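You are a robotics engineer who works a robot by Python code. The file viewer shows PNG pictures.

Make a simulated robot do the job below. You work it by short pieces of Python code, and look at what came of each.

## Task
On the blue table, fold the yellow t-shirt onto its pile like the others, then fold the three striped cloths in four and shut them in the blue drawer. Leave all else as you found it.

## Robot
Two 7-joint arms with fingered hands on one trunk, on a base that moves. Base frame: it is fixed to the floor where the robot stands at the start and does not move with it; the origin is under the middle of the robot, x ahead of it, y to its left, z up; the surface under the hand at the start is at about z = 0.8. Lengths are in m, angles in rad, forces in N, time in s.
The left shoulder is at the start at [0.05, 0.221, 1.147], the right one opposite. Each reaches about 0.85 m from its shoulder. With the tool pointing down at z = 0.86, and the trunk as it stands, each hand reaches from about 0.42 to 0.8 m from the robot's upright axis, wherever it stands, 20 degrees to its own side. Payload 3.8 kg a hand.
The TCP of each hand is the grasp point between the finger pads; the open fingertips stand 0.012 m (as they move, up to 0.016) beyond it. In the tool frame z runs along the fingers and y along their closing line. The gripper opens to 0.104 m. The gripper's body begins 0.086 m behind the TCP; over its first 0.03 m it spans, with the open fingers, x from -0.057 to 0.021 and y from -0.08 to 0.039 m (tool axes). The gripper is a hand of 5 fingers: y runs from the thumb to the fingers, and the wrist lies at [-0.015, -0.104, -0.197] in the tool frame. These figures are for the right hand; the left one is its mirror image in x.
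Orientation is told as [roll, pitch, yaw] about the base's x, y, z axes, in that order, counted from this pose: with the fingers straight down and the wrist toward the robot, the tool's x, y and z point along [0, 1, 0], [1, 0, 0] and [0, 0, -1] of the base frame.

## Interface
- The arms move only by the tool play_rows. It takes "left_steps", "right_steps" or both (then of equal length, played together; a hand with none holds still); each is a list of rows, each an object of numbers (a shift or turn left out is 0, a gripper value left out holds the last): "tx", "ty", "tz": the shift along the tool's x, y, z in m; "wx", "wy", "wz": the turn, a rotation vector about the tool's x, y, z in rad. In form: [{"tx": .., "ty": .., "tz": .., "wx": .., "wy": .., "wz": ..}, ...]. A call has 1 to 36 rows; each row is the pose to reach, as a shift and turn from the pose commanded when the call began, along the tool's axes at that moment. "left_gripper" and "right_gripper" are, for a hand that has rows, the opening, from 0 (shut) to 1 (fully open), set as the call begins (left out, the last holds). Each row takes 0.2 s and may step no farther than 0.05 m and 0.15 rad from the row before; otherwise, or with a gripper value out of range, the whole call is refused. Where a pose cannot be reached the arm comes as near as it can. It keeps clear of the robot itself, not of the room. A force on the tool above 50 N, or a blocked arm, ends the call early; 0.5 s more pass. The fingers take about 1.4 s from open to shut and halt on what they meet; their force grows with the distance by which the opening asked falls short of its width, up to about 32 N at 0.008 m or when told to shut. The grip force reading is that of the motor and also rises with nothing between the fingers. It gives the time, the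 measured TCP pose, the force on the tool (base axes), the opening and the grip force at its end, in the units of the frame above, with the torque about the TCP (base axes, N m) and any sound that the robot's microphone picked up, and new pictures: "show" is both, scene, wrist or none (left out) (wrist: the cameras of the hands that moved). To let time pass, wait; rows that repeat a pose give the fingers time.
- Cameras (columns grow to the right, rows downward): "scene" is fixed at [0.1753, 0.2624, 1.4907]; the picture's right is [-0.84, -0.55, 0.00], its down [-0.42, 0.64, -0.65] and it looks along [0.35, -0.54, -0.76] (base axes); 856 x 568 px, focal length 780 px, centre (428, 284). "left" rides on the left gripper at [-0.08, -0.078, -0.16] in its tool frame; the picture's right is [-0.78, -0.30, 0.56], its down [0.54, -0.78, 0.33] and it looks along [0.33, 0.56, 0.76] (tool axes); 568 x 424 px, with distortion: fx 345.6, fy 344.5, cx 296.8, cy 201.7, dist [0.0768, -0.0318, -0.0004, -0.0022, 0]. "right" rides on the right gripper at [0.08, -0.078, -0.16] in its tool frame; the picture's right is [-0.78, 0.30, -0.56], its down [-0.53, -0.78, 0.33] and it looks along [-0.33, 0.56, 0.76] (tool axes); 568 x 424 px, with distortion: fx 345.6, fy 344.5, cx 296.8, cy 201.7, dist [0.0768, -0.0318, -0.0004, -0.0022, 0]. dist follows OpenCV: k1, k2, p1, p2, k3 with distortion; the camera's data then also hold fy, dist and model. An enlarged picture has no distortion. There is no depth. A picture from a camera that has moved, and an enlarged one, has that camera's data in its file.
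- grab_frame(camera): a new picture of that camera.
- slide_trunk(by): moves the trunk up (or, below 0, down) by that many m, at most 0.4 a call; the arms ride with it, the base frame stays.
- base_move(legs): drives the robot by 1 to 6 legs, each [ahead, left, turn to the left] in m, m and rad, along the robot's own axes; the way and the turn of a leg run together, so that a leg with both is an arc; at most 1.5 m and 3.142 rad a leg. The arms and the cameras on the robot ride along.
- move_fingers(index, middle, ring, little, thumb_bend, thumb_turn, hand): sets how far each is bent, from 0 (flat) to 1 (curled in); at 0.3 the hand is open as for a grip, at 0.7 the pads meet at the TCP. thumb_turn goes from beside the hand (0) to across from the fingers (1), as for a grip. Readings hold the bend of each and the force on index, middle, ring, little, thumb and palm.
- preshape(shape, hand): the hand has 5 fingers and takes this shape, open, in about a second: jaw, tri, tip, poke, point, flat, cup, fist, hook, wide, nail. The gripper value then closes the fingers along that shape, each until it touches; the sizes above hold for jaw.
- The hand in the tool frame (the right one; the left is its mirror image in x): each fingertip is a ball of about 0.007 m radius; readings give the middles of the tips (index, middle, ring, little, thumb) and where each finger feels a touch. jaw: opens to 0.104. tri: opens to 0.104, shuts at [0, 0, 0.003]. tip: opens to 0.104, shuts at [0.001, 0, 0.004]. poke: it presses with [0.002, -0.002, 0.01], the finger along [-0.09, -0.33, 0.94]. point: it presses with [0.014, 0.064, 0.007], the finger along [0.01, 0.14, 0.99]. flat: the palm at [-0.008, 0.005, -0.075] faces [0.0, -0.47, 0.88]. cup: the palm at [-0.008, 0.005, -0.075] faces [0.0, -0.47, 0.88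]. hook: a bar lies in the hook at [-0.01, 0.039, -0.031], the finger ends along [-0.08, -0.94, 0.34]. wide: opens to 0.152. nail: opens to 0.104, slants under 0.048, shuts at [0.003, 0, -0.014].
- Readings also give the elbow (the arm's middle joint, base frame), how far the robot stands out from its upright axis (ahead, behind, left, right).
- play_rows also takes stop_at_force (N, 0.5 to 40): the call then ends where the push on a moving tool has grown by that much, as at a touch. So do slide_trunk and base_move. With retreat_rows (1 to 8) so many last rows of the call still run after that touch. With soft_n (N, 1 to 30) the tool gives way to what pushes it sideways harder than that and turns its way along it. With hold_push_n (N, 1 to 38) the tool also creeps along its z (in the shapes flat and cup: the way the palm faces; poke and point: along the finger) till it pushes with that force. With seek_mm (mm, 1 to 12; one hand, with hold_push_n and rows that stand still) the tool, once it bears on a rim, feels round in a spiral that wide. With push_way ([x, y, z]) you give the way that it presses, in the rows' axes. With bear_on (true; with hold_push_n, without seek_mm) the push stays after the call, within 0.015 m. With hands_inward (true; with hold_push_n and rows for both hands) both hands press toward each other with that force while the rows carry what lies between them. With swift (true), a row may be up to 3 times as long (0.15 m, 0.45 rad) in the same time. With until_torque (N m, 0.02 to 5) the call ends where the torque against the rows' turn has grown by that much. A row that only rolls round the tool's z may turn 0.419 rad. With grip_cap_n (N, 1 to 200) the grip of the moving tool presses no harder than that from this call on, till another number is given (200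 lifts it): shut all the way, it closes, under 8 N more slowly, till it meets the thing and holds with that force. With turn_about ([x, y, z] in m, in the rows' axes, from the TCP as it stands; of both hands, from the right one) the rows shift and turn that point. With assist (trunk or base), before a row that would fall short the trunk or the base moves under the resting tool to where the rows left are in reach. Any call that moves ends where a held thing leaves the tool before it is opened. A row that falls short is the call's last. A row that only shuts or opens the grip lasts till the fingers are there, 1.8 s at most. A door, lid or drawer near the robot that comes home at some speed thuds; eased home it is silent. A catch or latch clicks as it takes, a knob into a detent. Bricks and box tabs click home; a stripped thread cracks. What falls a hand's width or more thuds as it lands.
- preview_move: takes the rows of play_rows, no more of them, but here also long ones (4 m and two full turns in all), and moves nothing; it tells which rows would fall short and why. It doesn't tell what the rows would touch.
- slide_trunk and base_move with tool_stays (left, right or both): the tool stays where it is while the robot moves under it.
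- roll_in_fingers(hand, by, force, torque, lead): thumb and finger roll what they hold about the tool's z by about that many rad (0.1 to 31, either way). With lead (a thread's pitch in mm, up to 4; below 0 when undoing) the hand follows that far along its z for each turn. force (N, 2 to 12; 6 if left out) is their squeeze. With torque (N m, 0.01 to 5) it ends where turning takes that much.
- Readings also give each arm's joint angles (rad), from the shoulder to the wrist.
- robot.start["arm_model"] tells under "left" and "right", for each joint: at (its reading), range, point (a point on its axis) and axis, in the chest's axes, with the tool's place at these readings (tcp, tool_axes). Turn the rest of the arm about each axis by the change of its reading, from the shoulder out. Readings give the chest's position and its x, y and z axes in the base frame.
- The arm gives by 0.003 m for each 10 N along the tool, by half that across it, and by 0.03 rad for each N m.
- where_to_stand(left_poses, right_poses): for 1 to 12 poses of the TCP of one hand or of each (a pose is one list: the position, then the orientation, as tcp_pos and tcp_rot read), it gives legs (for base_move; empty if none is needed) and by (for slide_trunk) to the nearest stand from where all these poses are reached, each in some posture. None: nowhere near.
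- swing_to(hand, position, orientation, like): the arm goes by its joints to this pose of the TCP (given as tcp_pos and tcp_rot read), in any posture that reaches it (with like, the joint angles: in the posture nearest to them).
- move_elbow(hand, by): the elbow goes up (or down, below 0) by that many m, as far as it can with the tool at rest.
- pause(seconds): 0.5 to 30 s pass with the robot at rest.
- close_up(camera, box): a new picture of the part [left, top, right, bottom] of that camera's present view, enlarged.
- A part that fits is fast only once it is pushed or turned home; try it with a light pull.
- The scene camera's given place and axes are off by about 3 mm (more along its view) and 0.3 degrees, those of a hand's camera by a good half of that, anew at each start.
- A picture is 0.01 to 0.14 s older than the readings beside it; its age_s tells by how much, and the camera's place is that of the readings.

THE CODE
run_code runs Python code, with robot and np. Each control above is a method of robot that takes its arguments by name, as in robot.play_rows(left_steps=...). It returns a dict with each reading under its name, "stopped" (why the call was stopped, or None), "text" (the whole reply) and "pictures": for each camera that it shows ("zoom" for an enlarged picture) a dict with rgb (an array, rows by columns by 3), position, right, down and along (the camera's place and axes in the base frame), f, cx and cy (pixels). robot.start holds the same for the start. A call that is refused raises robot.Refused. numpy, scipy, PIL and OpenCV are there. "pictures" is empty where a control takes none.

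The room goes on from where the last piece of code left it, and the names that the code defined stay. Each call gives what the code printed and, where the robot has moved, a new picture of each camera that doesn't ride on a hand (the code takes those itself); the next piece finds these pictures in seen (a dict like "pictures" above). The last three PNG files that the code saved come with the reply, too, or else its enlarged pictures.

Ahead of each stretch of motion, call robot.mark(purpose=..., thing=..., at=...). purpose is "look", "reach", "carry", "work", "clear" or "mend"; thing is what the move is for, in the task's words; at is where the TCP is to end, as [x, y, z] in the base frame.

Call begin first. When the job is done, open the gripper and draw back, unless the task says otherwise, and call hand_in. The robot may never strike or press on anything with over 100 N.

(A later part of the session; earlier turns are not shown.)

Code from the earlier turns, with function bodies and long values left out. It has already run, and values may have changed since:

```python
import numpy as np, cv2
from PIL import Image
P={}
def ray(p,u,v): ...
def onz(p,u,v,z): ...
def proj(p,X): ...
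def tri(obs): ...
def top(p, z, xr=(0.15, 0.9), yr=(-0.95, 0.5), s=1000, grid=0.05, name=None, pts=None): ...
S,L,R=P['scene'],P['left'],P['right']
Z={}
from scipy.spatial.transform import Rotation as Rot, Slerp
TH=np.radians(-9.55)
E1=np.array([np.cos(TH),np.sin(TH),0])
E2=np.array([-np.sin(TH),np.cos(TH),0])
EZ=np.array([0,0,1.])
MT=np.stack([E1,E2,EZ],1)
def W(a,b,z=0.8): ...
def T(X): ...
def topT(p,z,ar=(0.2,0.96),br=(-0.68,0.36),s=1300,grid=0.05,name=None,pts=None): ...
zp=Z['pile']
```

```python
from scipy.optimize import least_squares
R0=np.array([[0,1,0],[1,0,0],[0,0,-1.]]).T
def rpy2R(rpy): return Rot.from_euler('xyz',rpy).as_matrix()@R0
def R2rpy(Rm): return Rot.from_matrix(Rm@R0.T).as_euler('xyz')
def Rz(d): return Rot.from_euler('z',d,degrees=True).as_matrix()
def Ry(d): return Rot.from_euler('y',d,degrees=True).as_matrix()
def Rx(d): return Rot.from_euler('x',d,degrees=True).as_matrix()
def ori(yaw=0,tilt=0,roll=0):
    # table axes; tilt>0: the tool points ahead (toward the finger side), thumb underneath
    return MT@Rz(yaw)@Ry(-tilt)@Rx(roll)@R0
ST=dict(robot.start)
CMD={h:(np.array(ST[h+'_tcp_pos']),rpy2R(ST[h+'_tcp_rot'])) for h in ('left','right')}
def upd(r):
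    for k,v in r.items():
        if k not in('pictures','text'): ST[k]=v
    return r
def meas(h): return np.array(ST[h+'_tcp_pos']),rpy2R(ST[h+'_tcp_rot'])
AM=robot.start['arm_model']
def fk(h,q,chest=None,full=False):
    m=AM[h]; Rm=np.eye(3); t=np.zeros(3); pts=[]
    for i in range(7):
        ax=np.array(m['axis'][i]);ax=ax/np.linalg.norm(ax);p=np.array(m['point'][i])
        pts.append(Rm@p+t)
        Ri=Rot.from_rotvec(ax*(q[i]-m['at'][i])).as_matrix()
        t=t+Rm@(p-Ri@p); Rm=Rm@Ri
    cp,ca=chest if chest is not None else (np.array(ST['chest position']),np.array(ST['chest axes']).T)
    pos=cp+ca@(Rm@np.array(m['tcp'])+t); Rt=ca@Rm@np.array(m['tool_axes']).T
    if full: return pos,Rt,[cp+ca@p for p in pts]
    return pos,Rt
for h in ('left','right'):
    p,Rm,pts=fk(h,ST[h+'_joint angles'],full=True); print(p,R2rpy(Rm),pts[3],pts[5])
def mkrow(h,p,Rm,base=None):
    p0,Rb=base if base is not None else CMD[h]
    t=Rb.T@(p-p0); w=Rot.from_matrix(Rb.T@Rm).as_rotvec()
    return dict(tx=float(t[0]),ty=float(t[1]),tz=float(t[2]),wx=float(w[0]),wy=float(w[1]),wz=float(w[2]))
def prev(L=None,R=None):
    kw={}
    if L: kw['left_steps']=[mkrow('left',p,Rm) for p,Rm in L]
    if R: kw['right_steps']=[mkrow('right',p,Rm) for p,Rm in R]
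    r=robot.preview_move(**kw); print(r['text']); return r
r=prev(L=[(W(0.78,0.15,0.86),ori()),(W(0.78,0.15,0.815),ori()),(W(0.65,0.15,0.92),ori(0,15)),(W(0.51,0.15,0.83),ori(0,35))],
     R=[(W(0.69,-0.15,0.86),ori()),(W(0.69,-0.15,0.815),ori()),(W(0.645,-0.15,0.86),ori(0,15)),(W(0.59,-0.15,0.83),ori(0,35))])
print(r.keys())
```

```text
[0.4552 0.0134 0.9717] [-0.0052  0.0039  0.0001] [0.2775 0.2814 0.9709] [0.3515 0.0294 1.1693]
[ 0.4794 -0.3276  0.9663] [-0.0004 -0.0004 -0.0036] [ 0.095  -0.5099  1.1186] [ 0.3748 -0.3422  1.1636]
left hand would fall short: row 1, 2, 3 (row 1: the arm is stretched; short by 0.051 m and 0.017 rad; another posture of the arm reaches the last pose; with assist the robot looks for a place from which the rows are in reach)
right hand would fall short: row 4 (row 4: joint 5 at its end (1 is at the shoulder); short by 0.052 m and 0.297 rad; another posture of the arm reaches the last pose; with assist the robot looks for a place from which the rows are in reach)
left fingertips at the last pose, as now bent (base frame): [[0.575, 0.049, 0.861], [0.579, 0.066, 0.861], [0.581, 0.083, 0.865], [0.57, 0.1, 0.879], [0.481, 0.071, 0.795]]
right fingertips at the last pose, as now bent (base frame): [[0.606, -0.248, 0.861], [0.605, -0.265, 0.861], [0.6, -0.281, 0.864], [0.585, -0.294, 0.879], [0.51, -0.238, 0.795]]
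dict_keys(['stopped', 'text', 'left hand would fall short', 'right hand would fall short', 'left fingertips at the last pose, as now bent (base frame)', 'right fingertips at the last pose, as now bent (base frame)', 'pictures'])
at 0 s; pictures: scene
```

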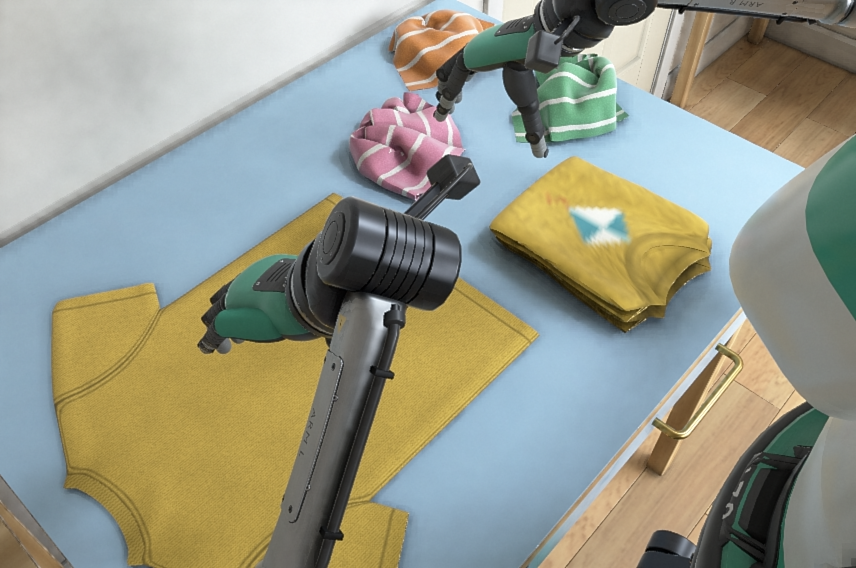

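```python
def pose6(p,Rm): return [float(v) for v in list(p)+list(R2rpy(Rm))]
def wts(L=None,R=None):
    kw={}
    if L: kw['left_poses']=[pose6(*x) for x in L]
    if R: kw['right_poses']=[pose6(*x) for x in R]
    r=robot.where_to_stand(**kw); print(r['text']); return r
farL=[(W(0.78,0.15,0.85),ori()),(W(0.78,0.15,0.815),ori()),(W(0.65,0.15,0.92),ori(0,15)),(W(0.51,0.15,0.83),ori(0,35))]
farR=[(W(0.69,-0.15,0.86),ori()),(W(0.69,-0.15,0.815),ori()),(W(0.645,-0.15,0.86),ori(0,15)),(W(0.59,-0.15,0.83),ori(0,35))]
nearL=[(W(0.325,0.15,0.85),ori()),(W(0.325,0.15,0.815),ori()),(W(0.46,0.15,0.92),ori(0,-15)),(W(0.6,0.15,0.83),ori(0,-30))]
nearR=[(W(0.41,-0.15,0.86),ori()),(W(0.41,-0.15,0.815),ori()),(W(0.46,-0.15,0.86),ori(0,-15)),(W(0.51,-0.15,0.83),ori(0,-30))]
wts(farL,farR); wts(nearL,nearR); wts(farL+nearL,farR+nearR)
for uv in [(660,472),(670,535),(700,500),(760,440)]:
    print(uv,T(onz(S,*uv,0.0)),T(onz(S,*uv,0.2)),T(onz(S,*uv,0.4)))
LIM={h:np.array(AM[h]['range']) for h in AM}
def ik(h,p,Rm,q0,chest=None,wc=0.002):
    lo,hi=LIM[h][:,0],LIM[h][:,1]; mid=(lo+hi)/2; half=(hi-lo)/2
    def f(q):
        pp,RR=fk(h,q,chest)
        return np.r_[(pp-p)*5,Rot.from_matrix(RR@Rm.T).as_rotvec(),wc*((q-mid)/half)**3*3]
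    s=least_squares(f,np.clip(q0,lo+1e-3,hi-1e-3),bounds=(lo,hi),max_nfev=60)
    e=f(s.x); return s.x,np.linalg.norm(e[:3])/5,np.linalg.norm(e[3:6])
def chest_at(a,b,hd=0,dz=0):
    # base at table coords a,b, heading hd (deg, relative to table)
    M=MT@Rz(hd); return W(a,b,0)+M@np.array([0.0111,0,1.1522+dz]), M@Ry(8.11)
QN={'left':np.array([0.9,0.9,-0.5,1.8,-0.6,-1.3,-0.3]),'right':np.array([0.9,0.9,-0.5,1.8,0.9,-1.3,0.5])}
for h,ps in (('left',farL+nearL),('right',farR+nearR)):
    for p,Rm in ps:
        q,e1,e2=ik(h,p,Rm,ST['left_joint angles'] if h=='left' else QN[h],chest_at(0,0,0))
        print(h,T(p),q,round(e1,3),round(e2,3),T(fk(h,q,chest_at(0,0,0),True)[2][3]))
```

```text
legs: [[0.0, 0.15, 0.0], [0.0, 0.0, -0.262]]
by: -0.2
legs: [[0.0, -0.075, 0.0], [0.0, 0.0, -0.262]]
by: 0.1
legs: None
by: None
(660, 472) [ 0.283 -0.591  0.   ] [ 0.2624 -0.4731  0.2   ] [ 0.2418 -0.3552  0.4   ]
(670, 535) [ 0.1962 -0.4876  0.    ] [ 0.1872 -0.3835  0.2   ] [ 0.1783 -0.2795  0.4   ]
(700, 500) [ 0.1902 -0.5925  0.    ] [ 0.182  -0.4744  0.2   ] [ 0.1739 -0.3563  0.4   ]
(760, 440) [ 0.1655 -0.8007  0.    ] [ 0.1607 -0.6546  0.2   ] [ 0.1558 -0.5086  0.4   ]
left [0.78 0.15 0.85] [ 1.4849 -0.0078 -0.9152  0.1931  0.7486 -0.7978  0.2258] 0.007 0.031 [0.3388 0.1954 1.0987]
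left [0.78  0.15  0.815] [ 1.4281 -0.0063 -0.9293  0.1925  0.7394 -0.7253  0.2437] 0.011 0.046 [0.3356 0.1956 1.0821]
left [0.65 0.15 0.92] [ 0.8971  0.5094 -0.6648  1.6947  0.3052 -1.2593  0.6747] 0.0 0.0 [0.2484 0.3476 0.9708]
left [0.51 0.15 0.83] [ 0.1662  0.7125 -0.633   2.1718 -0.4941 -0.9386  1.1574] 0.0 0.0 [0.0801 0.3988 0.915 ]
left [0.325 0.15  0.85 ] [-0.0753  0.1023 -0.3317  2.5133 -0.2011 -1.773   0.2611] 0.029 0.115 [0.0152 0.2414 0.8561]
left [0.325 0.15  0.815] [-0.2612  0.1153 -0.3007  2.5133 -0.2148 -1.5329  0.2634] 0.02 0.059 [-0.0375  0.2461  0.8679]
left [0.46 0.15 0.92] [ 1.0408  0.8175 -0.8532  2.0881  0.9257 -1.732   0.96  ] 0.0 0.0 [0.2317 0.4189 1.0277]
left [0.6  0.15 0.83] [ 1.2495  0.3665 -0.9806  1.035   0.932  -1.5655  0.5051] 0.0 0.0 [0.3097 0.3028 1.036 ]
right [ 0.69 -0.15  0.86] [ 1.2717  0.4767 -1.1002  1.2002  0.7238 -1.1315  0.6841] 0.0 0.0 [ 0.3018 -0.3317  1.0432]
right [ 0.69  -0.15   0.815] [ 1.1405  0.4124 -0.9762  1.1374  0.5978 -1.0839  0.6296] 0.0 0.0 [ 0.2927 -0.3157  1.0108]
right [ 0.645 -0.15   0.86 ] [ 1.0278  0.6792 -1.0314  1.6597  0.3541 -1.0717  0.9629] 0.0 0.0 [ 0.2485 -0.3848  1.0049]
right [ 0.59 -0.15  0.83] [ 0.4484  0.6558 -0.7291  1.9123 -0.3688 -0.8766  1.1507] 0.0 0.0 [ 0.1451 -0.3836  0.9214]
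right [ 0.41 -0.15  0.86] [ 0.9325  1.0825 -1.1248  2.4203  0.5376 -1.4394  1.2559] 0.0 0.0 [ 0.1736 -0.4665  1.0431]
right [ 0.41  -0.15   0.815] [ 0.7277  1.0355 -1.0598  2.3559  0.3844 -1.3792  1.2224] 0.0 0.0 [ 0.1572 -0.4591  1.0123]
right [ 0.46 -0.15  0.86] [ 1.3116  0.9486 -1.3385  2.062   0.9807 -1.4152  1.1066] 0.0 0.0 [ 0.2313 -0.4416  1.0777]
right [ 0.51 -0.15  0.83] [ 1.3097  0.7016 -1.2962  1.5734  1.1769 -1.495   0.8316] 0.0 0.0 [ 0.2757 -0.3878  1.0597]
at 0 s; pictures: scene
```

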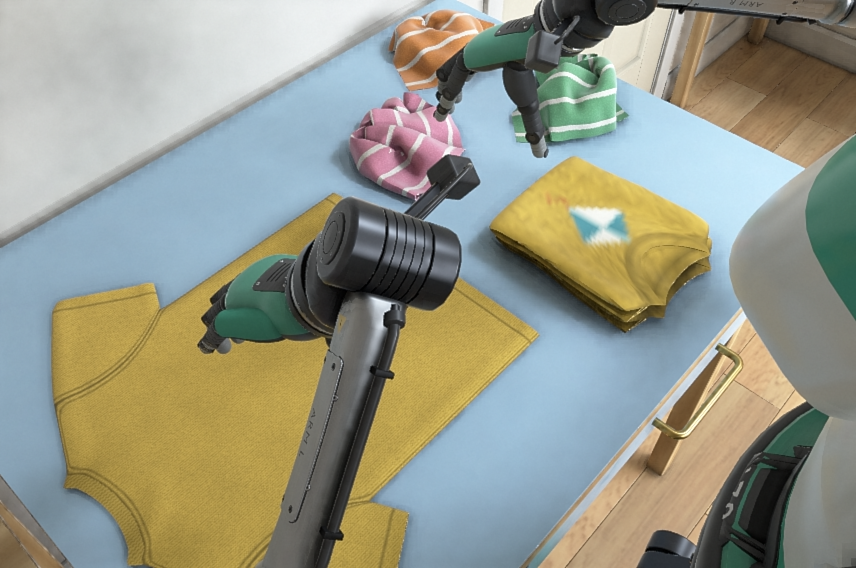

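```python
wts([(W(1.1,0.2,0.9),ori())])
wts([(W(0.8,0.22,0.82),ori())])
wts([(W(0.85,0.22,0.82),ori())])
wts(None,[(W(0.85,-0.5,0.83),ori())])
r=robot.close_up(camera='scene',box=[600,280,856,568]); Image.fromarray(r['pictures']['zoom']['rgb']).save('a.png')
```

```text
legs: None
by: None
legs: [[0.0, 0.0, -1.047]]
by: -0.1
legs: [[0.0, 0.075, 0.0], [0.0, 0.0, -1.047]]
by: -0.2
legs: [[-0.075, -0.375, 0.0], [0.0, 0.0, 0.262]]
by: -0.2
at 0 s; pictures: scene, a.png
```

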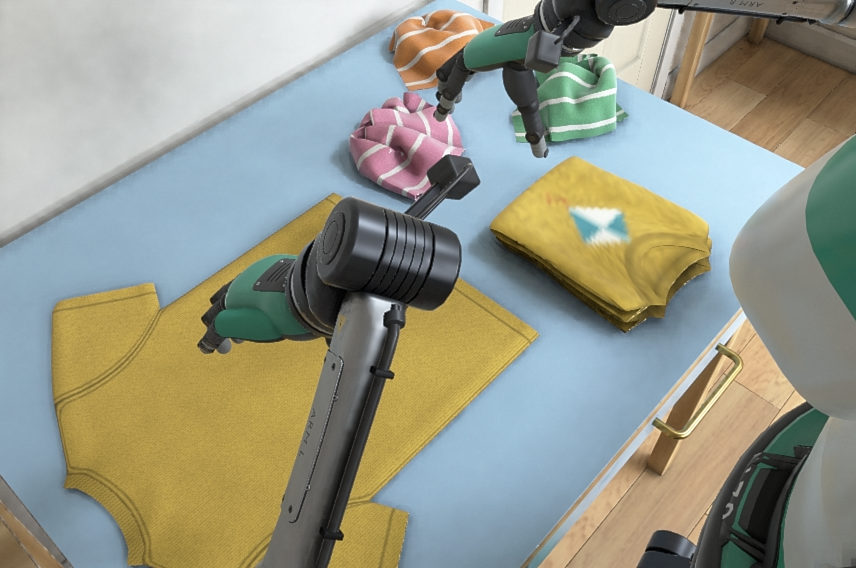

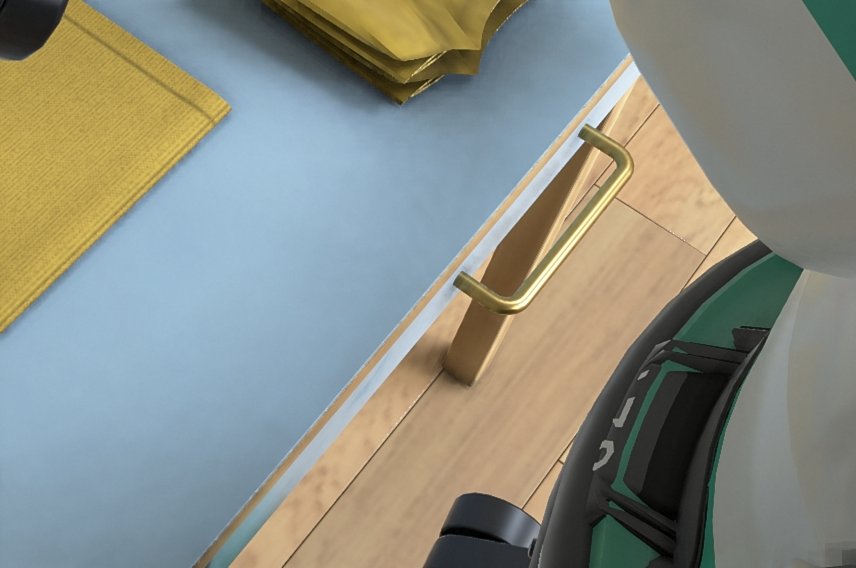

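```python
def sync(h=None):
    for hh in ([h] if h else ['left','right']): CMD[hh]=meas(hh)
def status(hs=('left','right')):
    for h in hs:
        p,Rm=meas(h)
        e=Rot.from_matrix(MT.T@Rm@R0.T).as_euler('xyz',degrees=True)
        print(h,'T',T(p),'cmd',T(CMD[h][0]),'yaw/tilt/roll',np.round([e[2],-e[1],e[0]],1),'F',T(np.array(ST[h+'_wrist_force'])).round(1),'w',ST[h+'_gripper_width'],'gf',ST[h+'_gripper_force'],'ff',ST.get(h+'_finger forces'),'q',ST[h+'_joint angles'])
    x,y,hd=ST['robot x, y, heading']
    print('t',ST['time'],'stopped',ST['stopped'],'base',T([x,y,0])[:2],round(np.degrees(hd-TH),2),'chest',T(ST['chest position']),'bow',round(np.degrees(np.arcsin(-ST['chest axes'][0][2])),1),ST['trunk travel left (down, up)'])
robot.mark(purpose='reach',thing='yellow t-shirt',at=[float(v) for v in W(0.46,0.11,0.97)])
r=upd(robot.base_move(legs=[[0.012,0.073,-0.16]])); sync(); print(r['text']); status()
print({k:v for k,v in r['pictures']['scene'].items() if k!='rgb'})
```

```text
time: 1.5
left_tcp_pos: [0.4701, 0.0165, 0.9715]
left_tcp_rot: [-0.007, 0.003, -0.159]
left_wrist_force: [0.7, -0.1, 0.0]
left_ft_torque: [0.03, 0.09, 0.0]
left_gripper_width: 0.1037
left_gripper_force: 0.1
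left_shape: jaw
left_bend: [0.3, 0.3, 0.3, 0.3, 0.3, 0.97]
left_finger forces: [0.0, 0.0, 0.0, 0.1, 0.1, 0.0]
left_fingertips: [[-0.006, 0.0581, 0.0032], [0.0108, 0.0587, 0.0036], [0.0281, 0.06, -0.0001], [0.0425, 0.057, -0.0192], [0.0002, -0.059, 0.002]]
left_joint angles: [0.984, 0.283, -0.841, 2.114, 0.377, -2.007, 0.995]
left_elbow: [0.3359, 0.308, 0.971]
right_tcp_pos: [0.4399, -0.3238, 0.9667]
right_tcp_rot: [-0.003, 0.0, -0.162]
right_wrist_force: [-0.1, 0.4, -0.5]
right_ft_torque: [-0.04, -0.05, -0.02]
right_gripper_width: 0.1037
right_gripper_force: 0.0
right_shape: jaw
right_bend: [0.3, 0.3, 0.3, 0.3, 0.3, 0.97]
right_finger forces: [0.1, 0.0, 0.0, 0.0, 0.1, 0.0]
right_fingertips: [[0.0057, 0.0575, 0.0032], [-0.0112, 0.0591, 0.0041], [-0.0282, 0.059, -0.0002], [-0.0427, 0.0565, -0.0194], [-0.0003, -0.0592, 0.0023]]
right_joint angles: [0.592, 1.454, -0.356, 2.157, -2.0, 1.194, -2.459]
right_elbow: [0.0312, -0.444, 1.1189]
trunk travel left (down, up): [-0.225, 0.231]
robot x, y, heading: [0.0204, 0.077, -0.16]
stands out: [0.56, 0.34, 0.35, 0.58]
chest position: [0.0294, 0.0741, 1.1525]
chest axes: [[0.9775, -0.1566, -0.1412], [0.158, 0.9874, -0.0015], [0.1397, -0.0208, 0.99]]
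left T [0.4608 0.0943 0.9715] cmd [0.4608 0.0943 0.9715] yaw/tilt/roll [ 0.4 -0.2 -0.4] F [0.7 0.  0. ] w 0.1037 gf 0.1 ff [0.0, 0.0, 0.0, 0.1, 0.1, 0.0] q [0.984, 0.283, -0.841, 2.114, 0.377, -2.007, 0.995]
right T [ 0.4875 -0.2463  0.9667] cmd [ 0.4875 -0.2463  0.9667] yaw/tilt/roll [ 0.3 -0.  -0.2] F [-0.2  0.4 -0.5] w 0.1037 gf 0.0 ff [0.1, 0.0, 0.0, 0.0, 0.1, 0.0] q [0.592, 1.454, -0.356, 2.157, -2.0, 1.194, -2.459]
t 1.5 stopped None base [0.0073 0.0793] 0.38 chest [0.0167 0.078  1.1525] bow 8.1 [-0.225, 0.231]
{'position': array([0.1753, 0.2623, 1.4907]), 'right': array([-0.8377, -0.5461,  0.    ]), 'down': array([-0.4167,  0.6391, -0.6465]), 'along': array([ 0.353 , -0.5415, -0.763 ]), 'f': 780.3, 'cx': 428.0, 'cy': 284.0, 'age_s': 0.05}
at 1 s; pictures: scene
```

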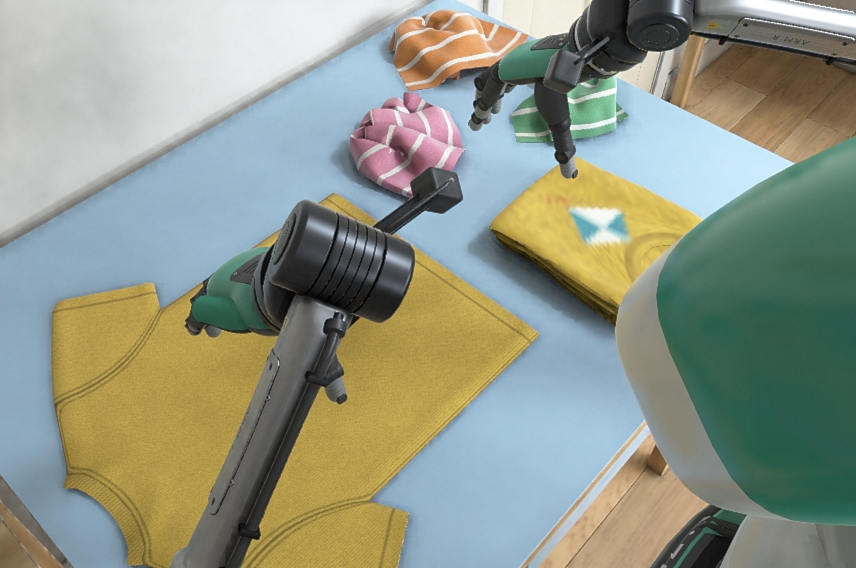

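```python
from scipy.interpolate import PchipInterpolator, CubicSpline
def build(paths,step=0.035,rstep=0.12,n=None,ease=True,spline='pchip'):
    # paths: {hand:[(p,R),...]} same number of waypoints; starts from the commanded pose
    hs=list(paths); K=len(paths[hs[0]])
    wp={h:[CMD[h]]+list(paths[h]) for h in hs}
    seg=[]
    for k in range(K):
        d=1e-3
        for h in hs:
            d=max(d,np.linalg.norm(wp[h][k+1][0]-wp[h][k][0])/step,Rot.from_matrix(wp[h][k+1][1]@wp[h][k][1].T).magnitude()/rstep)
        seg.append(d)
    s=np.r_[0,np.cumsum(seg)]
    fi={}
    for h in hs:
        Pw=T(np.array([w[0] for w in wp[h]]))
        f=(PchipInterpolator(s,Pw) if spline=='pchip' else CubicSpline(s,Pw,bc_type='natural'))
        fi[h]=(f,Slerp(s,Rot.from_matrix([w[1] for w in wp[h]])))
    N=n or max(1,int(np.ceil(s[-1]+(1.5 if ease else 0))))
    while True:
        if ease and N>=3:
            v=np.minimum(1,np.minimum(np.arange(N)+0.7,N-np.arange(N)-0.5)/1.7); u=np.cumsum(v)/v.sum()
        else: u=np.arange(1,N+1)/N
        ss=np.minimum(u*s[-1],s[-1]); out={}; ok=True
        for h in hs:
            ps=fi[h][0](ss)@MT.T; Rs=fi[h][1](ss).as_matrix()
            out[h]=list(zip(ps,Rs)); pp,RR=CMD[h]
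            for p,Rm in out[h]:
                if np.linalg.norm(p-pp)>0.049 or Rot.from_matrix(Rm@RR.T).magnitude()>0.147: ok=False
                pp,RR=p,Rm
        if ok: return out
        N+=1
def play(poses,gl=None,gr=None,show=None,**kw):
    hs=list(poses); N=len(poses[hs[0]]); i=0
    nch=int(np.ceil(N/36)); ch=int(np.ceil(N/nch))
    while i<N:
        a=dict(kw)
        for h in hs: a[h+'_steps']=[mkrow(h,p,Rm) for p,Rm in poses[h][i:i+ch]]
        if i==0:
            if gl is not None: a['left_gripper']=float(gl)
            if gr is not None: a['right_gripper']=float(gr)
        if show and i+ch>=N: a['show']=show
        r=upd(robot.play_rows(**a))
        for h in hs: CMD[h]=poses[h][min(i+ch,N)-1]
        ex=[k for k in r if k not in KNOWN]
        for k in ex: print('  >>',k,':',r[k])
        if r['stopped'] or 'hold_push_n' in kw or 'soft_n' in kw:
            for h in hs: sync(h)
            if r['stopped']: print('STOPPED',r['stopped']); return r
        else:
            for h in hs:
                e=np.linalg.norm(meas(h)[0]-CMD[h][0]); er=Rot.from_matrix(meas(h)[1]@CMD[h][1].T).magnitude()
                if e>0.006 or er>0.05: print('  off',h,round(e,4),round(er,3)); sync(h)
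        i+=ch
    return r
KNOWN=set(robot.start.keys())
def go(L=None,R=None,gl=None,gr=None,step=0.035,rstep=0.12,n=None,ease=True,spline='pchip',show=None,**kw):
    paths={}
    if L: paths['left']=L
    if R: paths['right']=R
    return play(build(paths,step,rstep,n,ease,spline),gl,gr,show,**kw)
def mark(purpose,thing,at): robot.mark(purpose=purpose,thing=thing,at=[float(v) for v in at])
def check(L=None,R=None,**kw):
    paths={}
    if L: paths['left']=L
    if R: paths['right']=R
    out=build(paths,**kw); N=len(list(out.values())[0]); idx=np.unique(np.linspace(0,N-1,min(N,36)).round().astype(int))
    a={h+'_steps':[mkrow(h,*out[h][i]) for i in idx] for h in out}
    r=robot.preview_move(**a)
    print(N,'rows;',' | '.join(l for l in r['text'].split('\n') if 'fingertips at' not in l))
pR=(W(0.66,-0.15,0.965),ori())
q,e1,e2=ik('right',*pR,QN['right']); print(q,e1,e2)
mark('reach','yellow t-shirt',pR[0])
r=upd(robot.swing_to(hand='right',position=[float(v) for v in pR[0]],orientation=[float(v) for v in R2rpy(pR[1])],like=[float(v) for v in q])); sync('right'); status()
mark('reach','yellow t-shirt',W(0.71,0.15,0.965))
go(L=[(W(0.71,0.15,0.965),ori())],gl=0.4,step=0.045); status()
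r=upd(robot.slide_trunk(by=-0.09)); sync(); status()
```

```text
[ 1.4669  0.8036 -1.1781  1.4789  0.9954 -1.2416  0.6586] 1.0786613245822512e-05 2.4155657783684002e-05
left T [0.4608 0.0924 0.9714] cmd [0.4608 0.0943 0.9715] yaw/tilt/roll [ 0.4 -0.2 -0.3] F [ 0.2 -0.2 -0.4] w 0.1037 gf 0.0 ff [0.0, 0.1, 0.0, 0.0, 0.1, 0.1] q [0.983, 0.283, -0.841, 2.114, 0.377, -2.005, 0.995]
right T [ 0.6602 -0.1502  0.9647] cmd [ 0.6602 -0.1502  0.9647] yaw/tilt/roll [0.  0.1 0.1] F [ 0.4 -0.1  0. ] w 0.1037 gf 0.1 ff [0.0, 0.0, 0.1, 0.0, 0.1, 0.0] q [1.468, 0.801, -1.18, 1.482, 0.991, -1.241, 0.663]
t 6.2 stopped None base [0.0073 0.0789] 0.38 chest [0.0163 0.0759 1.1527] bow 8.1 [-0.225, 0.231]
  >> left joints allow a turn about the tool's z of : [1.047, -0.873]
left T [0.7095 0.1487 0.9652] cmd [0.71  0.15  0.965] yaw/tilt/roll [-0.1 -0.2 -0. ] F [ 0.1 -0.1  0.2] w 0.041 gf 0.0 ff [0.0, 0.1, 0.0, 0.1, 0.1, 0.0] q [1.325, 0.119, -0.726, 1.038, 0.442, -1.41, 0.531]
right T [ 0.6601 -0.1503  0.9647] cmd [ 0.6602 -0.1502  0.9647] yaw/tilt/roll [0.  0.2 0. ] F [-0.1 -0.   0.1] w 0.1037 gf 0.1 ff [0.0, 0.0, 0.0, 0.0, 0.0, 0.0] q [1.468, 0.801, -1.18, 1.482, 0.991, -1.241, 0.663]
t 8.3 stopped None base [0.0072 0.0789] 0.38 chest [0.0162 0.0758 1.1527] bow 8.1 [-0.225, 0.231]
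left T [0.7088 0.1486 0.8779] cmd [0.7088 0.1486 0.8779] yaw/tilt/roll [0.  0.1 0.3] F [ 0.1 -0.1  0. ] w 0.0414 gf 0.2 ff [0.1, 0.1, 0.0, 0.1, 0.0, 0.1] q [1.285, 0.037, -0.478, 1.276, 0.197, -1.59, 0.435]
right T [ 0.6595 -0.1508  0.8773] cmd [ 0.6595 -0.1508  0.8773] yaw/tilt/roll [ 0.   0.1 -0.2] F [-0.   0.2 -0.4] w 0.1037 gf 0.0 ff [0.0, 0.0, 0.0, 0.0, 0.0, 0.0] q [1.232, 0.696, -0.637, 1.656, 0.735, -1.524, 0.539]
t 9.9 stopped None base [0.0073 0.0789] 0.38 chest [0.052  0.0762 1.0548] bow 15.4 [-0.135, 0.321]
at 10 s; pictures: scene
```

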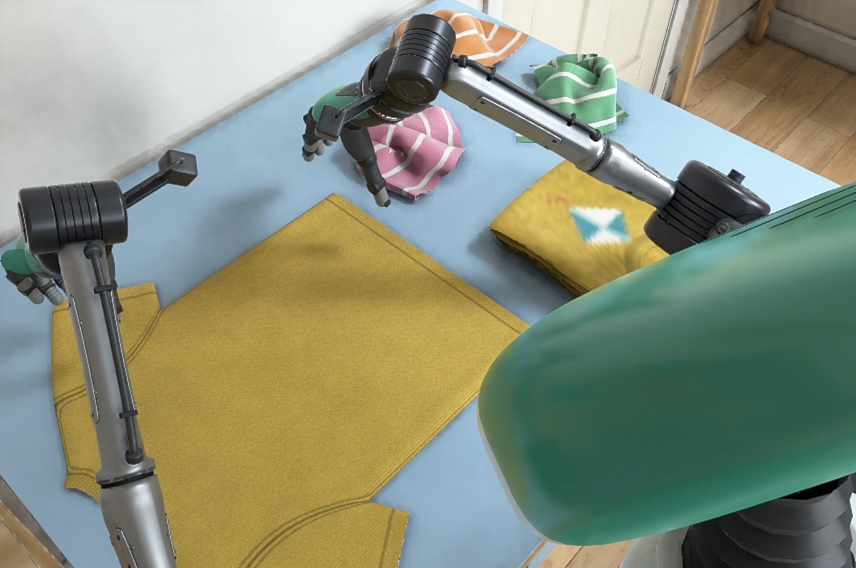

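```python
def snap(c):
    p=robot.grab_frame(camera=c)['pictures'][c]; P[c]=p; return p
def save(p,name,k=2): Image.fromarray(p['rgb']).resize((int(p['rgb'].shape[1]*k),int(p['rgb'].shape[0]*k)),Image.LANCZOS).save(name)
def hcat(ims,name):
    H=max(i.shape[0] for i in ims)
    Image.fromarray(np.hstack([np.pad(i,((0,H-i.shape[0]),(0,6),(0,0))) for i in ims])).save(name)
l=snap('left');rr=snap('right');s=snap('scene')
hcat([topT(l,0.802,ar=(0.6,0.9),br=(0.0,0.3),s=2000),topT(s,0.802,ar=(0.6,0.9),br=(0.0,0.3),s=2000)],'a.png')
hcat([topT(rr,0.802,ar=(0.55,0.85),br=(-0.3,0.0),s=2000),topT(s,0.802,ar=(0.55,0.85),br=(-0.3,0.0),s=2000)],'b.png')
print(T(ST['left_elbow']),T(ST['right_elbow']))
check(L=[(W(0.78,0.15,0.84),ori()),(W(0.78,0.15,0.815),ori()),(W(0.65,0.15,0.92),ori(0,15)),(W(0.52,0.15,0.83),ori(0,35))],
     R=[(W(0.69,-0.15,0.84),ori()),(W(0.69,-0.15,0.815),ori()),(W(0.645,-0.15,0.86),ori(0,15)),(W(0.59,-0.15,0.83),ori(0,35))])
for h,ps in (('left',farL),('right',farR)):
    q=ST[h+'_joint angles']
    for p,Rm in ps:
        q,e1,e2=ik(h,p,Rm,q)
        print(h,T(p),q,round(e1,3),round(e2,3),T(fk(h,q,None,True)[2][3]))
```

```text
[0.3517 0.2967 0.9119] [ 0.3005 -0.3164  0.929 ]
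14 rows; every row is in reach
left [0.78 0.15 0.85] [ 1.6565  0.0969 -1.0545  0.7117  0.7425 -1.1806  0.552 ] 0.0 0.0 [0.3794 0.3027 1.0055]
left [0.78  0.15  0.815] [ 1.675   0.1245 -1.273   0.701   0.8969 -1.0738  0.6186] 0.0 0.0 [0.3792 0.3082 1.005 ]
left [0.65 0.15 0.92] [ 1.7253  0.6253 -1.3286  1.8017  0.6949 -1.372   1.1553] 0.0 0.0 [0.3401 0.4474 1.0226]
left [0.51 0.15 0.83] [ 0.8616  0.7352 -1.1138  2.3963 -0.3238 -1.4869  1.241 ] 0.0 0.0 [0.229  0.475  0.8573]
right [ 0.69 -0.15  0.86] [ 1.4483  0.7604 -0.9722  1.5026  0.8883 -1.3255  0.6111] 0.0 0.0 [ 0.3111 -0.3264  0.9729]
right [ 0.69  -0.15   0.815] [ 1.5338  0.8204 -1.2323  1.4979  0.9515 -1.1531  0.7084] 0.0 0.0 [ 0.306  -0.3374  0.9879]
right [ 0.645 -0.15   0.86 ] [ 1.3956  1.0556 -1.1131  1.9328  0.69   -1.1065  0.9494] 0.0 0.0 [ 0.2504 -0.3844  0.9847]
right [ 0.59 -0.15  0.83] [ 0.7452  1.202  -0.7833  2.2572 -0.0348 -0.9534  1.3354] 0.0 0.0 [ 0.1701 -0.4088  0.9433]
at 10 s; pictures: scene, a.png, b.png
```

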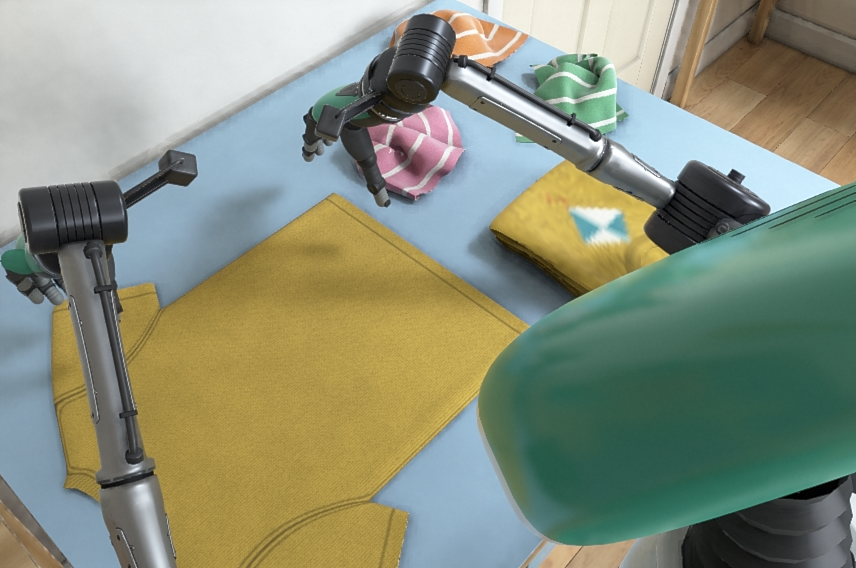

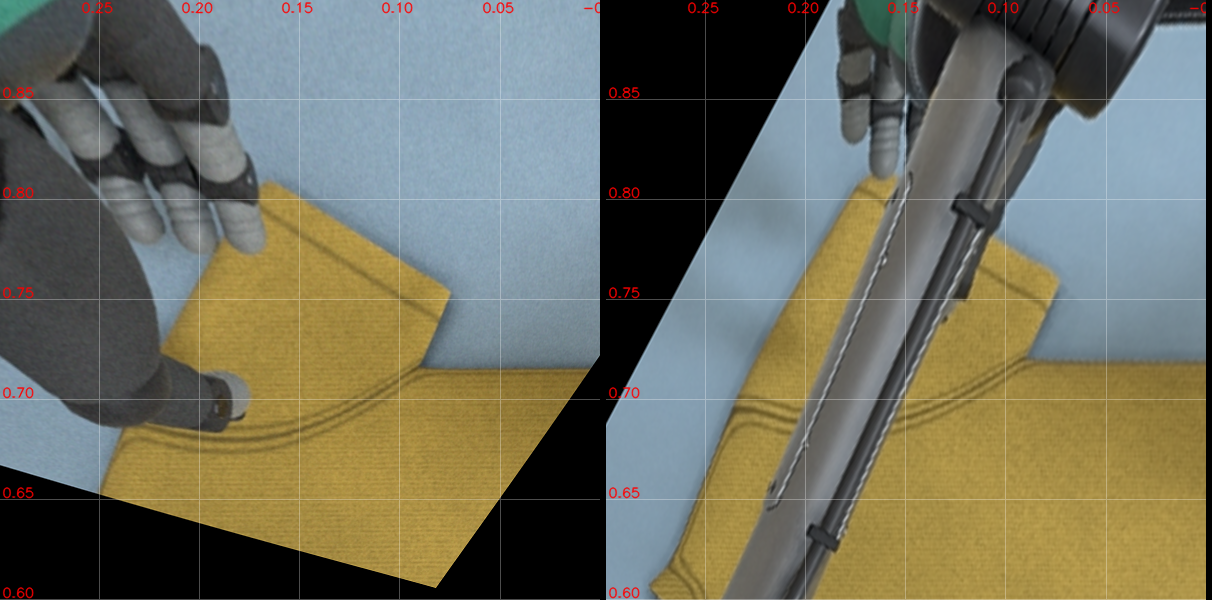

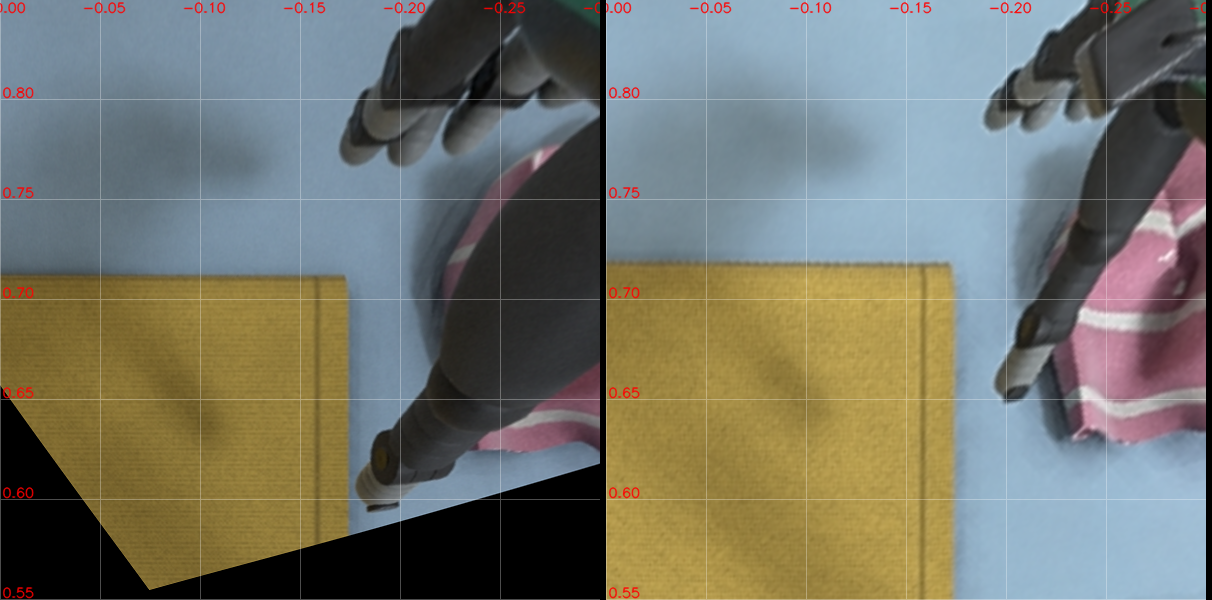

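```python
KNOWN|={"left joints allow a turn about the tool's z of ","right joints allow a turn about the tool's z of ","left joints allow a turn about the tool's z of","right joints allow a turn about the tool's z of"}
mark('reach','yellow t-shirt',W(0.768,0.156,0.818))
r=upd(robot.move_elbow(hand='left',by=0.09)); print(T(ST['left_elbow']))
go(L=[(W(0.755,0.155,0.855),ori()),(W(0.768,0.156,0.826),ori())],R=[(W(0.677,-0.146,0.855),ori()),(W(0.682,-0.145,0.826),ori())],gl=0.38,gr=0.34,step=0.02)
status(); print(T(ST['left_elbow']),T(ST['right_elbow']))
def hold(hs,n,gl=None,gr=None,**kw):
    return play({h:[CMD[h]]*n for h in hs},gl,gr,**kw)
r=hold(['left','right'],6,hold_push_n=7); status(); print(r['text'])
l=snap('left');rr=snap('right'); hcat([l['rgb'],rr['rgb']],'a.png')
```

```text
[0.3671 0.3803 1.002 ]
left T [0.7688 0.1566 0.8236] cmd [0.768 0.156 0.826] yaw/tilt/roll [ 0.  -0.2 -0.1] F [-0.4  0.5 -0.2] w 0.0403 gf 0.0 ff [0.0, 0.0, 0.0, 0.0, 0.0, 0.0] q [1.628, 0.194, -1.18, 0.848, 0.815, -1.154, 0.641]
right T [ 0.6826 -0.1439  0.8242] cmd [ 0.682 -0.145  0.826] yaw/tilt/roll [0.  0.1 0.1] F [-0.3 -0.2 -0.1] w 0.0338 gf 0.0 ff [0.0, 0.1, 0.0, 0.1, 0.1, 0.1] q [1.182, 0.642, -0.677, 1.548, 0.672, -1.395, 0.525]
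t 13.8 stopped None base [0.0073 0.0789] 0.38 chest [0.0525 0.0763 1.055 ] bow 15.4 [-0.135, 0.321]
[0.3765 0.3291 0.9948] [ 0.3016 -0.3033  0.913 ]
  >> left_mean force : [0.53, -0.2, 1.49]
  >> right_mean force : [-0.2, 0.2, 0.37]
left T [0.7689 0.156  0.8121] cmd [0.7689 0.156  0.8121] yaw/tilt/roll [-0.1  0.2 -0.1] F [ 1.1 -0.   4.6] w 0.0407 gf 0.0 ff [0.0, 0.0, 0.0, 0.0, 0.0, 0.1] q [1.607, 0.188, -1.183, 0.84, 0.799, -1.127, 0.648]
right T [ 0.6816 -0.1438  0.8096] cmd [ 0.6816 -0.1438  0.8096] yaw/tilt/roll [0.  0.2 0.1] F [-0.7  0.1  5.3] w 0.0342 gf 0.1 ff [0.0, 0.0, 0.0, 0.1, 0.0, 0.1] q [1.154, 0.642, -0.682, 1.543, 0.658, -1.363, 0.529]
t 15.3 stopped None base [0.0073 0.0789] 0.38 chest [0.0514 0.076  1.0555] bow 15.3 [-0.135, 0.321]
time: 15.3
left_tcp_pos: [0.7841, 0.0263, 0.8121]
left_tcp_rot: [-0.001, -0.004, -0.168]
left_wrist_force: [1.1, -0.2, 4.6]
left_mean force: [0.53, -0.2, 1.49]
left_ft_torque: [-0.04, -0.01, 0.0]
left_gripper_width: 0.0407
left_gripper_force: 0.0
left_shape: jaw
left_bend: [0.55, 0.55, 0.55, 0.55, 0.54, 1.0]
left_finger forces: [0.0, 0.0, 0.0, 0.0, 0.0, 0.1]
left_fingertips: [[-0.0054, 0.0273, 0.004], [0.0111, 0.0271, 0.0037], [0.0267, 0.0277, 0.0001], [0.0429, 0.0295, -0.0126], [-0.0001, -0.0288, 0.0033]]
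left_joint angles: [1.607, 0.188, -1.183, 0.84, 0.799, -1.127, 0.648]
left_elbow: [0.425, 0.261, 0.989]
right_tcp_pos: [0.6483, -0.2549, 0.8096]
right_tcp_rot: [0.002, -0.003, -0.166]
right_wrist_force: [-0.7, 0.2, 5.3]
right_mean force: [-0.2, 0.2, 0.37]
right_ft_torque: [0.02, 0.1, -0.01]
right_gripper_width: 0.0342
right_gripper_force: 0.1
right_shape: jaw
right_bend: [0.57, 0.57, 0.56, 0.56, 0.57, 1.0]
right_finger forces: [0.0, 0.0, 0.0, 0.1, 0.0, 0.1]
right_fingertips: [[0.006, 0.025, 0.0037], [-0.0103, 0.024, 0.0038], [-0.0272, 0.0248, -0.0002], [-0.0423, 0.0282, -0.0119], [0.0002, -0.0259, 0.0033]]
right_joint angles: [1.154, 0.642, -0.682, 1.543, 0.658, -1.363, 0.529]
right_elbow: [0.2431, -0.348, 0.9079]
left joints allow a turn about the tool's z of: [0.698, -0.698]
right joints allow a turn about the tool's z of: [1.92, -1.571]
trunk travel left (down, up): [-0.135, 0.321]
robot x, y, heading: [0.0203, 0.0766, -0.16]
stands out: [0.83, 0.34, 0.33, 0.46]
chest position: [0.0633, 0.0664, 1.0555]
chest axes: [[0.9524, -0.1523, -0.2641], [0.1578, 0.9875, -0.0001], [0.2608, -0.0416, 0.9645]]
at 15 s; pictures: scene, a.png
```

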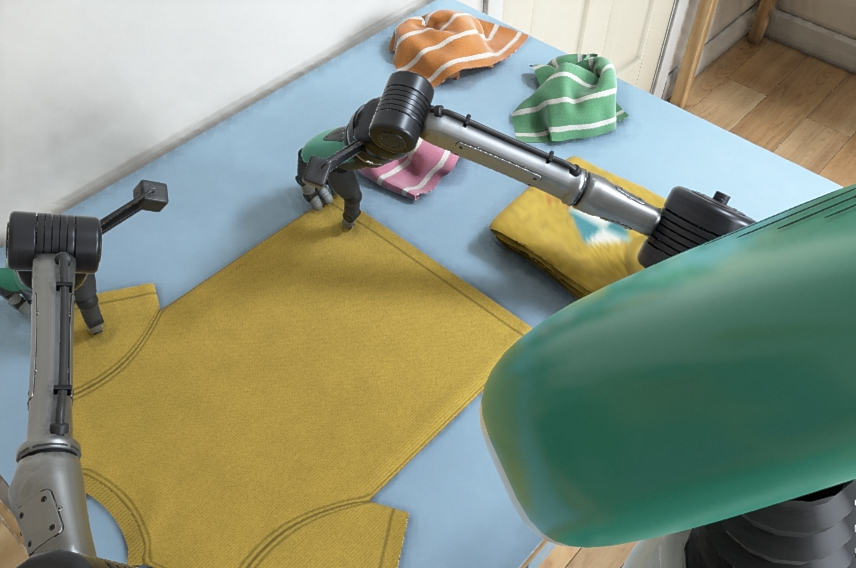

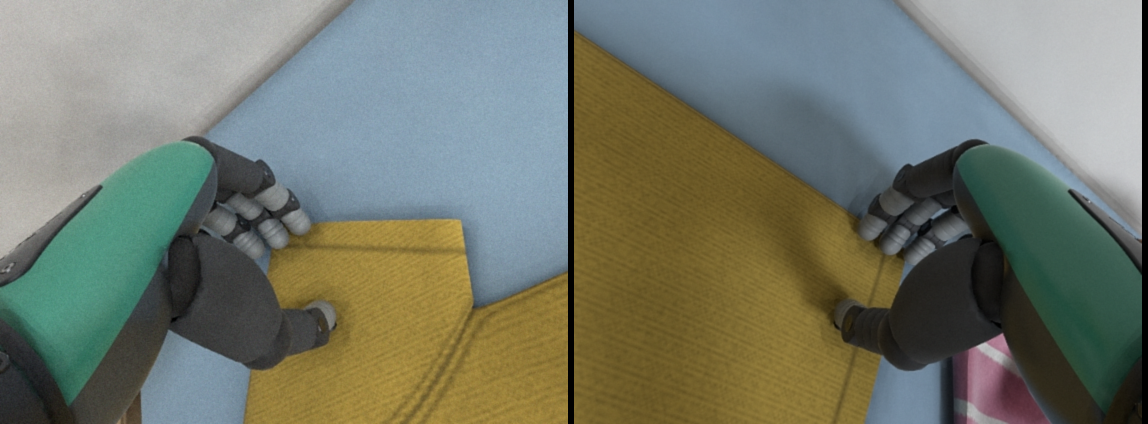

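```python
mark('work','yellow t-shirt',CMD['left'][0])
r=hold(['left','right'],8,gl=0,gr=0,hold_push_n=7,grip_cap_n=7); status()
def zoomhand(h,name=None):
    box=[190,150,430,380] if h=='left' else [170,150,410,380]
    p=robot.close_up(camera=h,box=box)['pictures']['zoom']; return p
def wrists(name='a.png',zoom=True):
    ims=[snap('left')['rgb'],snap('right')['rgb']]
    top_=np.hstack(ims)
    if zoom: top_=np.vstack([top_,np.hstack([zoomhand('left')['rgb'],zoomhand('right')['rgb']])])
    Image.fromarray(top_).save(name)
wrists()
```

```text
>> left_mean force : [0.37, -0.19, 6.99]
  >> right_mean force : [-1.01, 0.34, 7.06]
left T [0.7681 0.1552 0.8131] cmd [0.7681 0.1552 0.8131] yaw/tilt/roll [-0.1  0.2 -0.2] F [ 1.4 -0.6  8.5] w 0.0 gf 1.7 ff [0.0, 0.0, 0.0, 0.0, 0.0, 0.0] q [1.607, 0.188, -1.18, 0.841, 0.799, -1.129, 0.648]
right T [ 0.6819 -0.1436  0.8105] cmd [ 0.6819 -0.1436  0.8105] yaw/tilt/roll [0.  0.4 0.1] F [-0.8  0.1  8. ] w 0.0 gf 7.2 ff [0.0, 0.0, 0.0, 0.1, 0.1, 0.0] q [1.155, 0.641, -0.681, 1.541, 0.656, -1.361, 0.529]
t 17.4 stopped None base [0.0073 0.0789] 0.38 chest [0.0507 0.0761 1.0554] bow 15.3 [-0.135, 0.321]
at 18 s; pictures: scene, a.png
```

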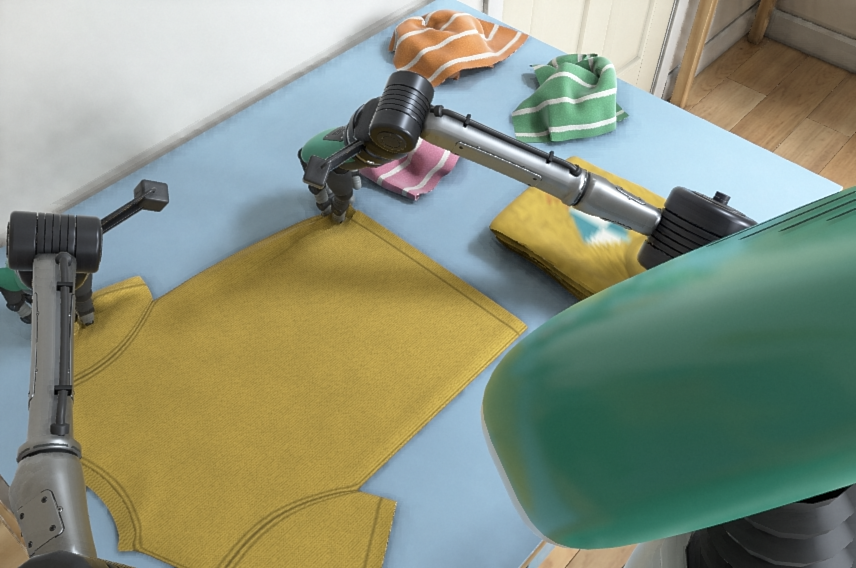

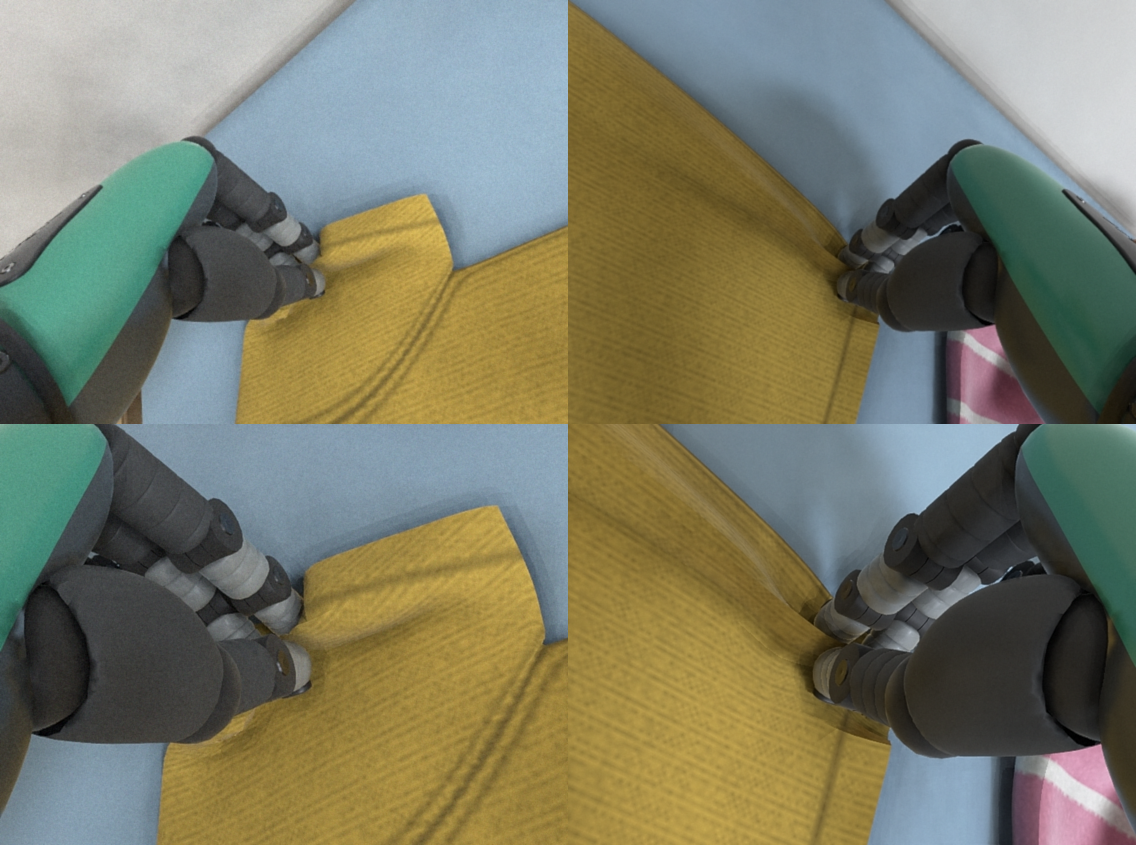

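```python
s=snap('scene'); topT(s,0.802,ar=(0.25,0.9),br=(-0.3,0.35),s=1500,name='a.png')
for uv in [(527,328),(358,489),(397,501),(119,551)]: print(T(onz(s,*uv,0.802)))
```

```text
[ 0.4011 -0.1686  0.802 ]
[0.4011 0.0905 0.802 ]
[0.3656 0.0741 0.802 ]
[0.5158 0.2772 0.802 ]
at 18 s; pictures: a.png
```

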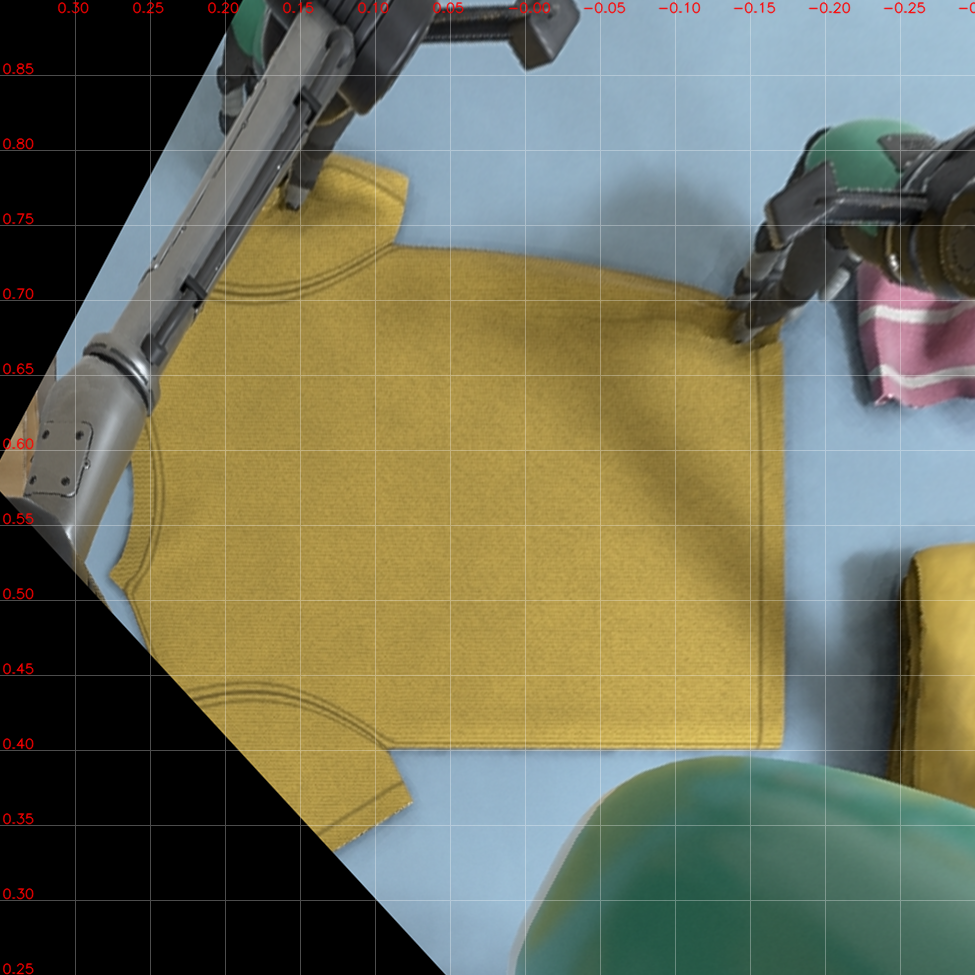

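```python
mark('work','yellow t-shirt',W(0.523,0.156,0.826))
go(L=[(W(0.748,0.156,0.855),ori(0,4)),(W(0.66,0.156,0.912),ori(0,17))],R=[(W(0.677,-0.144,0.828),ori(0,4)),(W(0.652,-0.144,0.848),ori(0,17))],step=0.02,grip_cap_n=20)
status(); print(T(ST['left_elbow']),T(ST['right_elbow'])); wrists()
```

```text
left T [0.6616 0.1569 0.9067] cmd [0.66  0.156 0.912] yaw/tilt/roll [ 0.  16.5  0.1] F [ 0.3 -0.4 -0.1] w 0.0 gf 19.9 ff [0.1, 0.0, 0.0, 0.0, 0.0, 0.0] q [1.552, 0.6, -1.166, 1.791, 0.562, -1.389, 1.063]
right T [ 0.6533 -0.1444  0.843 ] cmd [ 0.652 -0.144  0.848] yaw/tilt/roll [ 0.  16.3  0.2] F [0.6 0.7 0.3] w 0.0 gf 20.1 ff [0.0, 0.0, 0.0, 0.1, 0.0, 0.0] q [0.953, 0.819, -0.599, 1.913, 0.494, -1.222, 0.712]
t 20.4 stopped None base [0.0073 0.0789] 0.38 chest [0.0531 0.0762 1.0542] bow 15.5 [-0.135, 0.321]
[0.3371 0.4422 0.9819] [ 0.2477 -0.3456  0.8948]
at 21 s; pictures: scene, a.png
```

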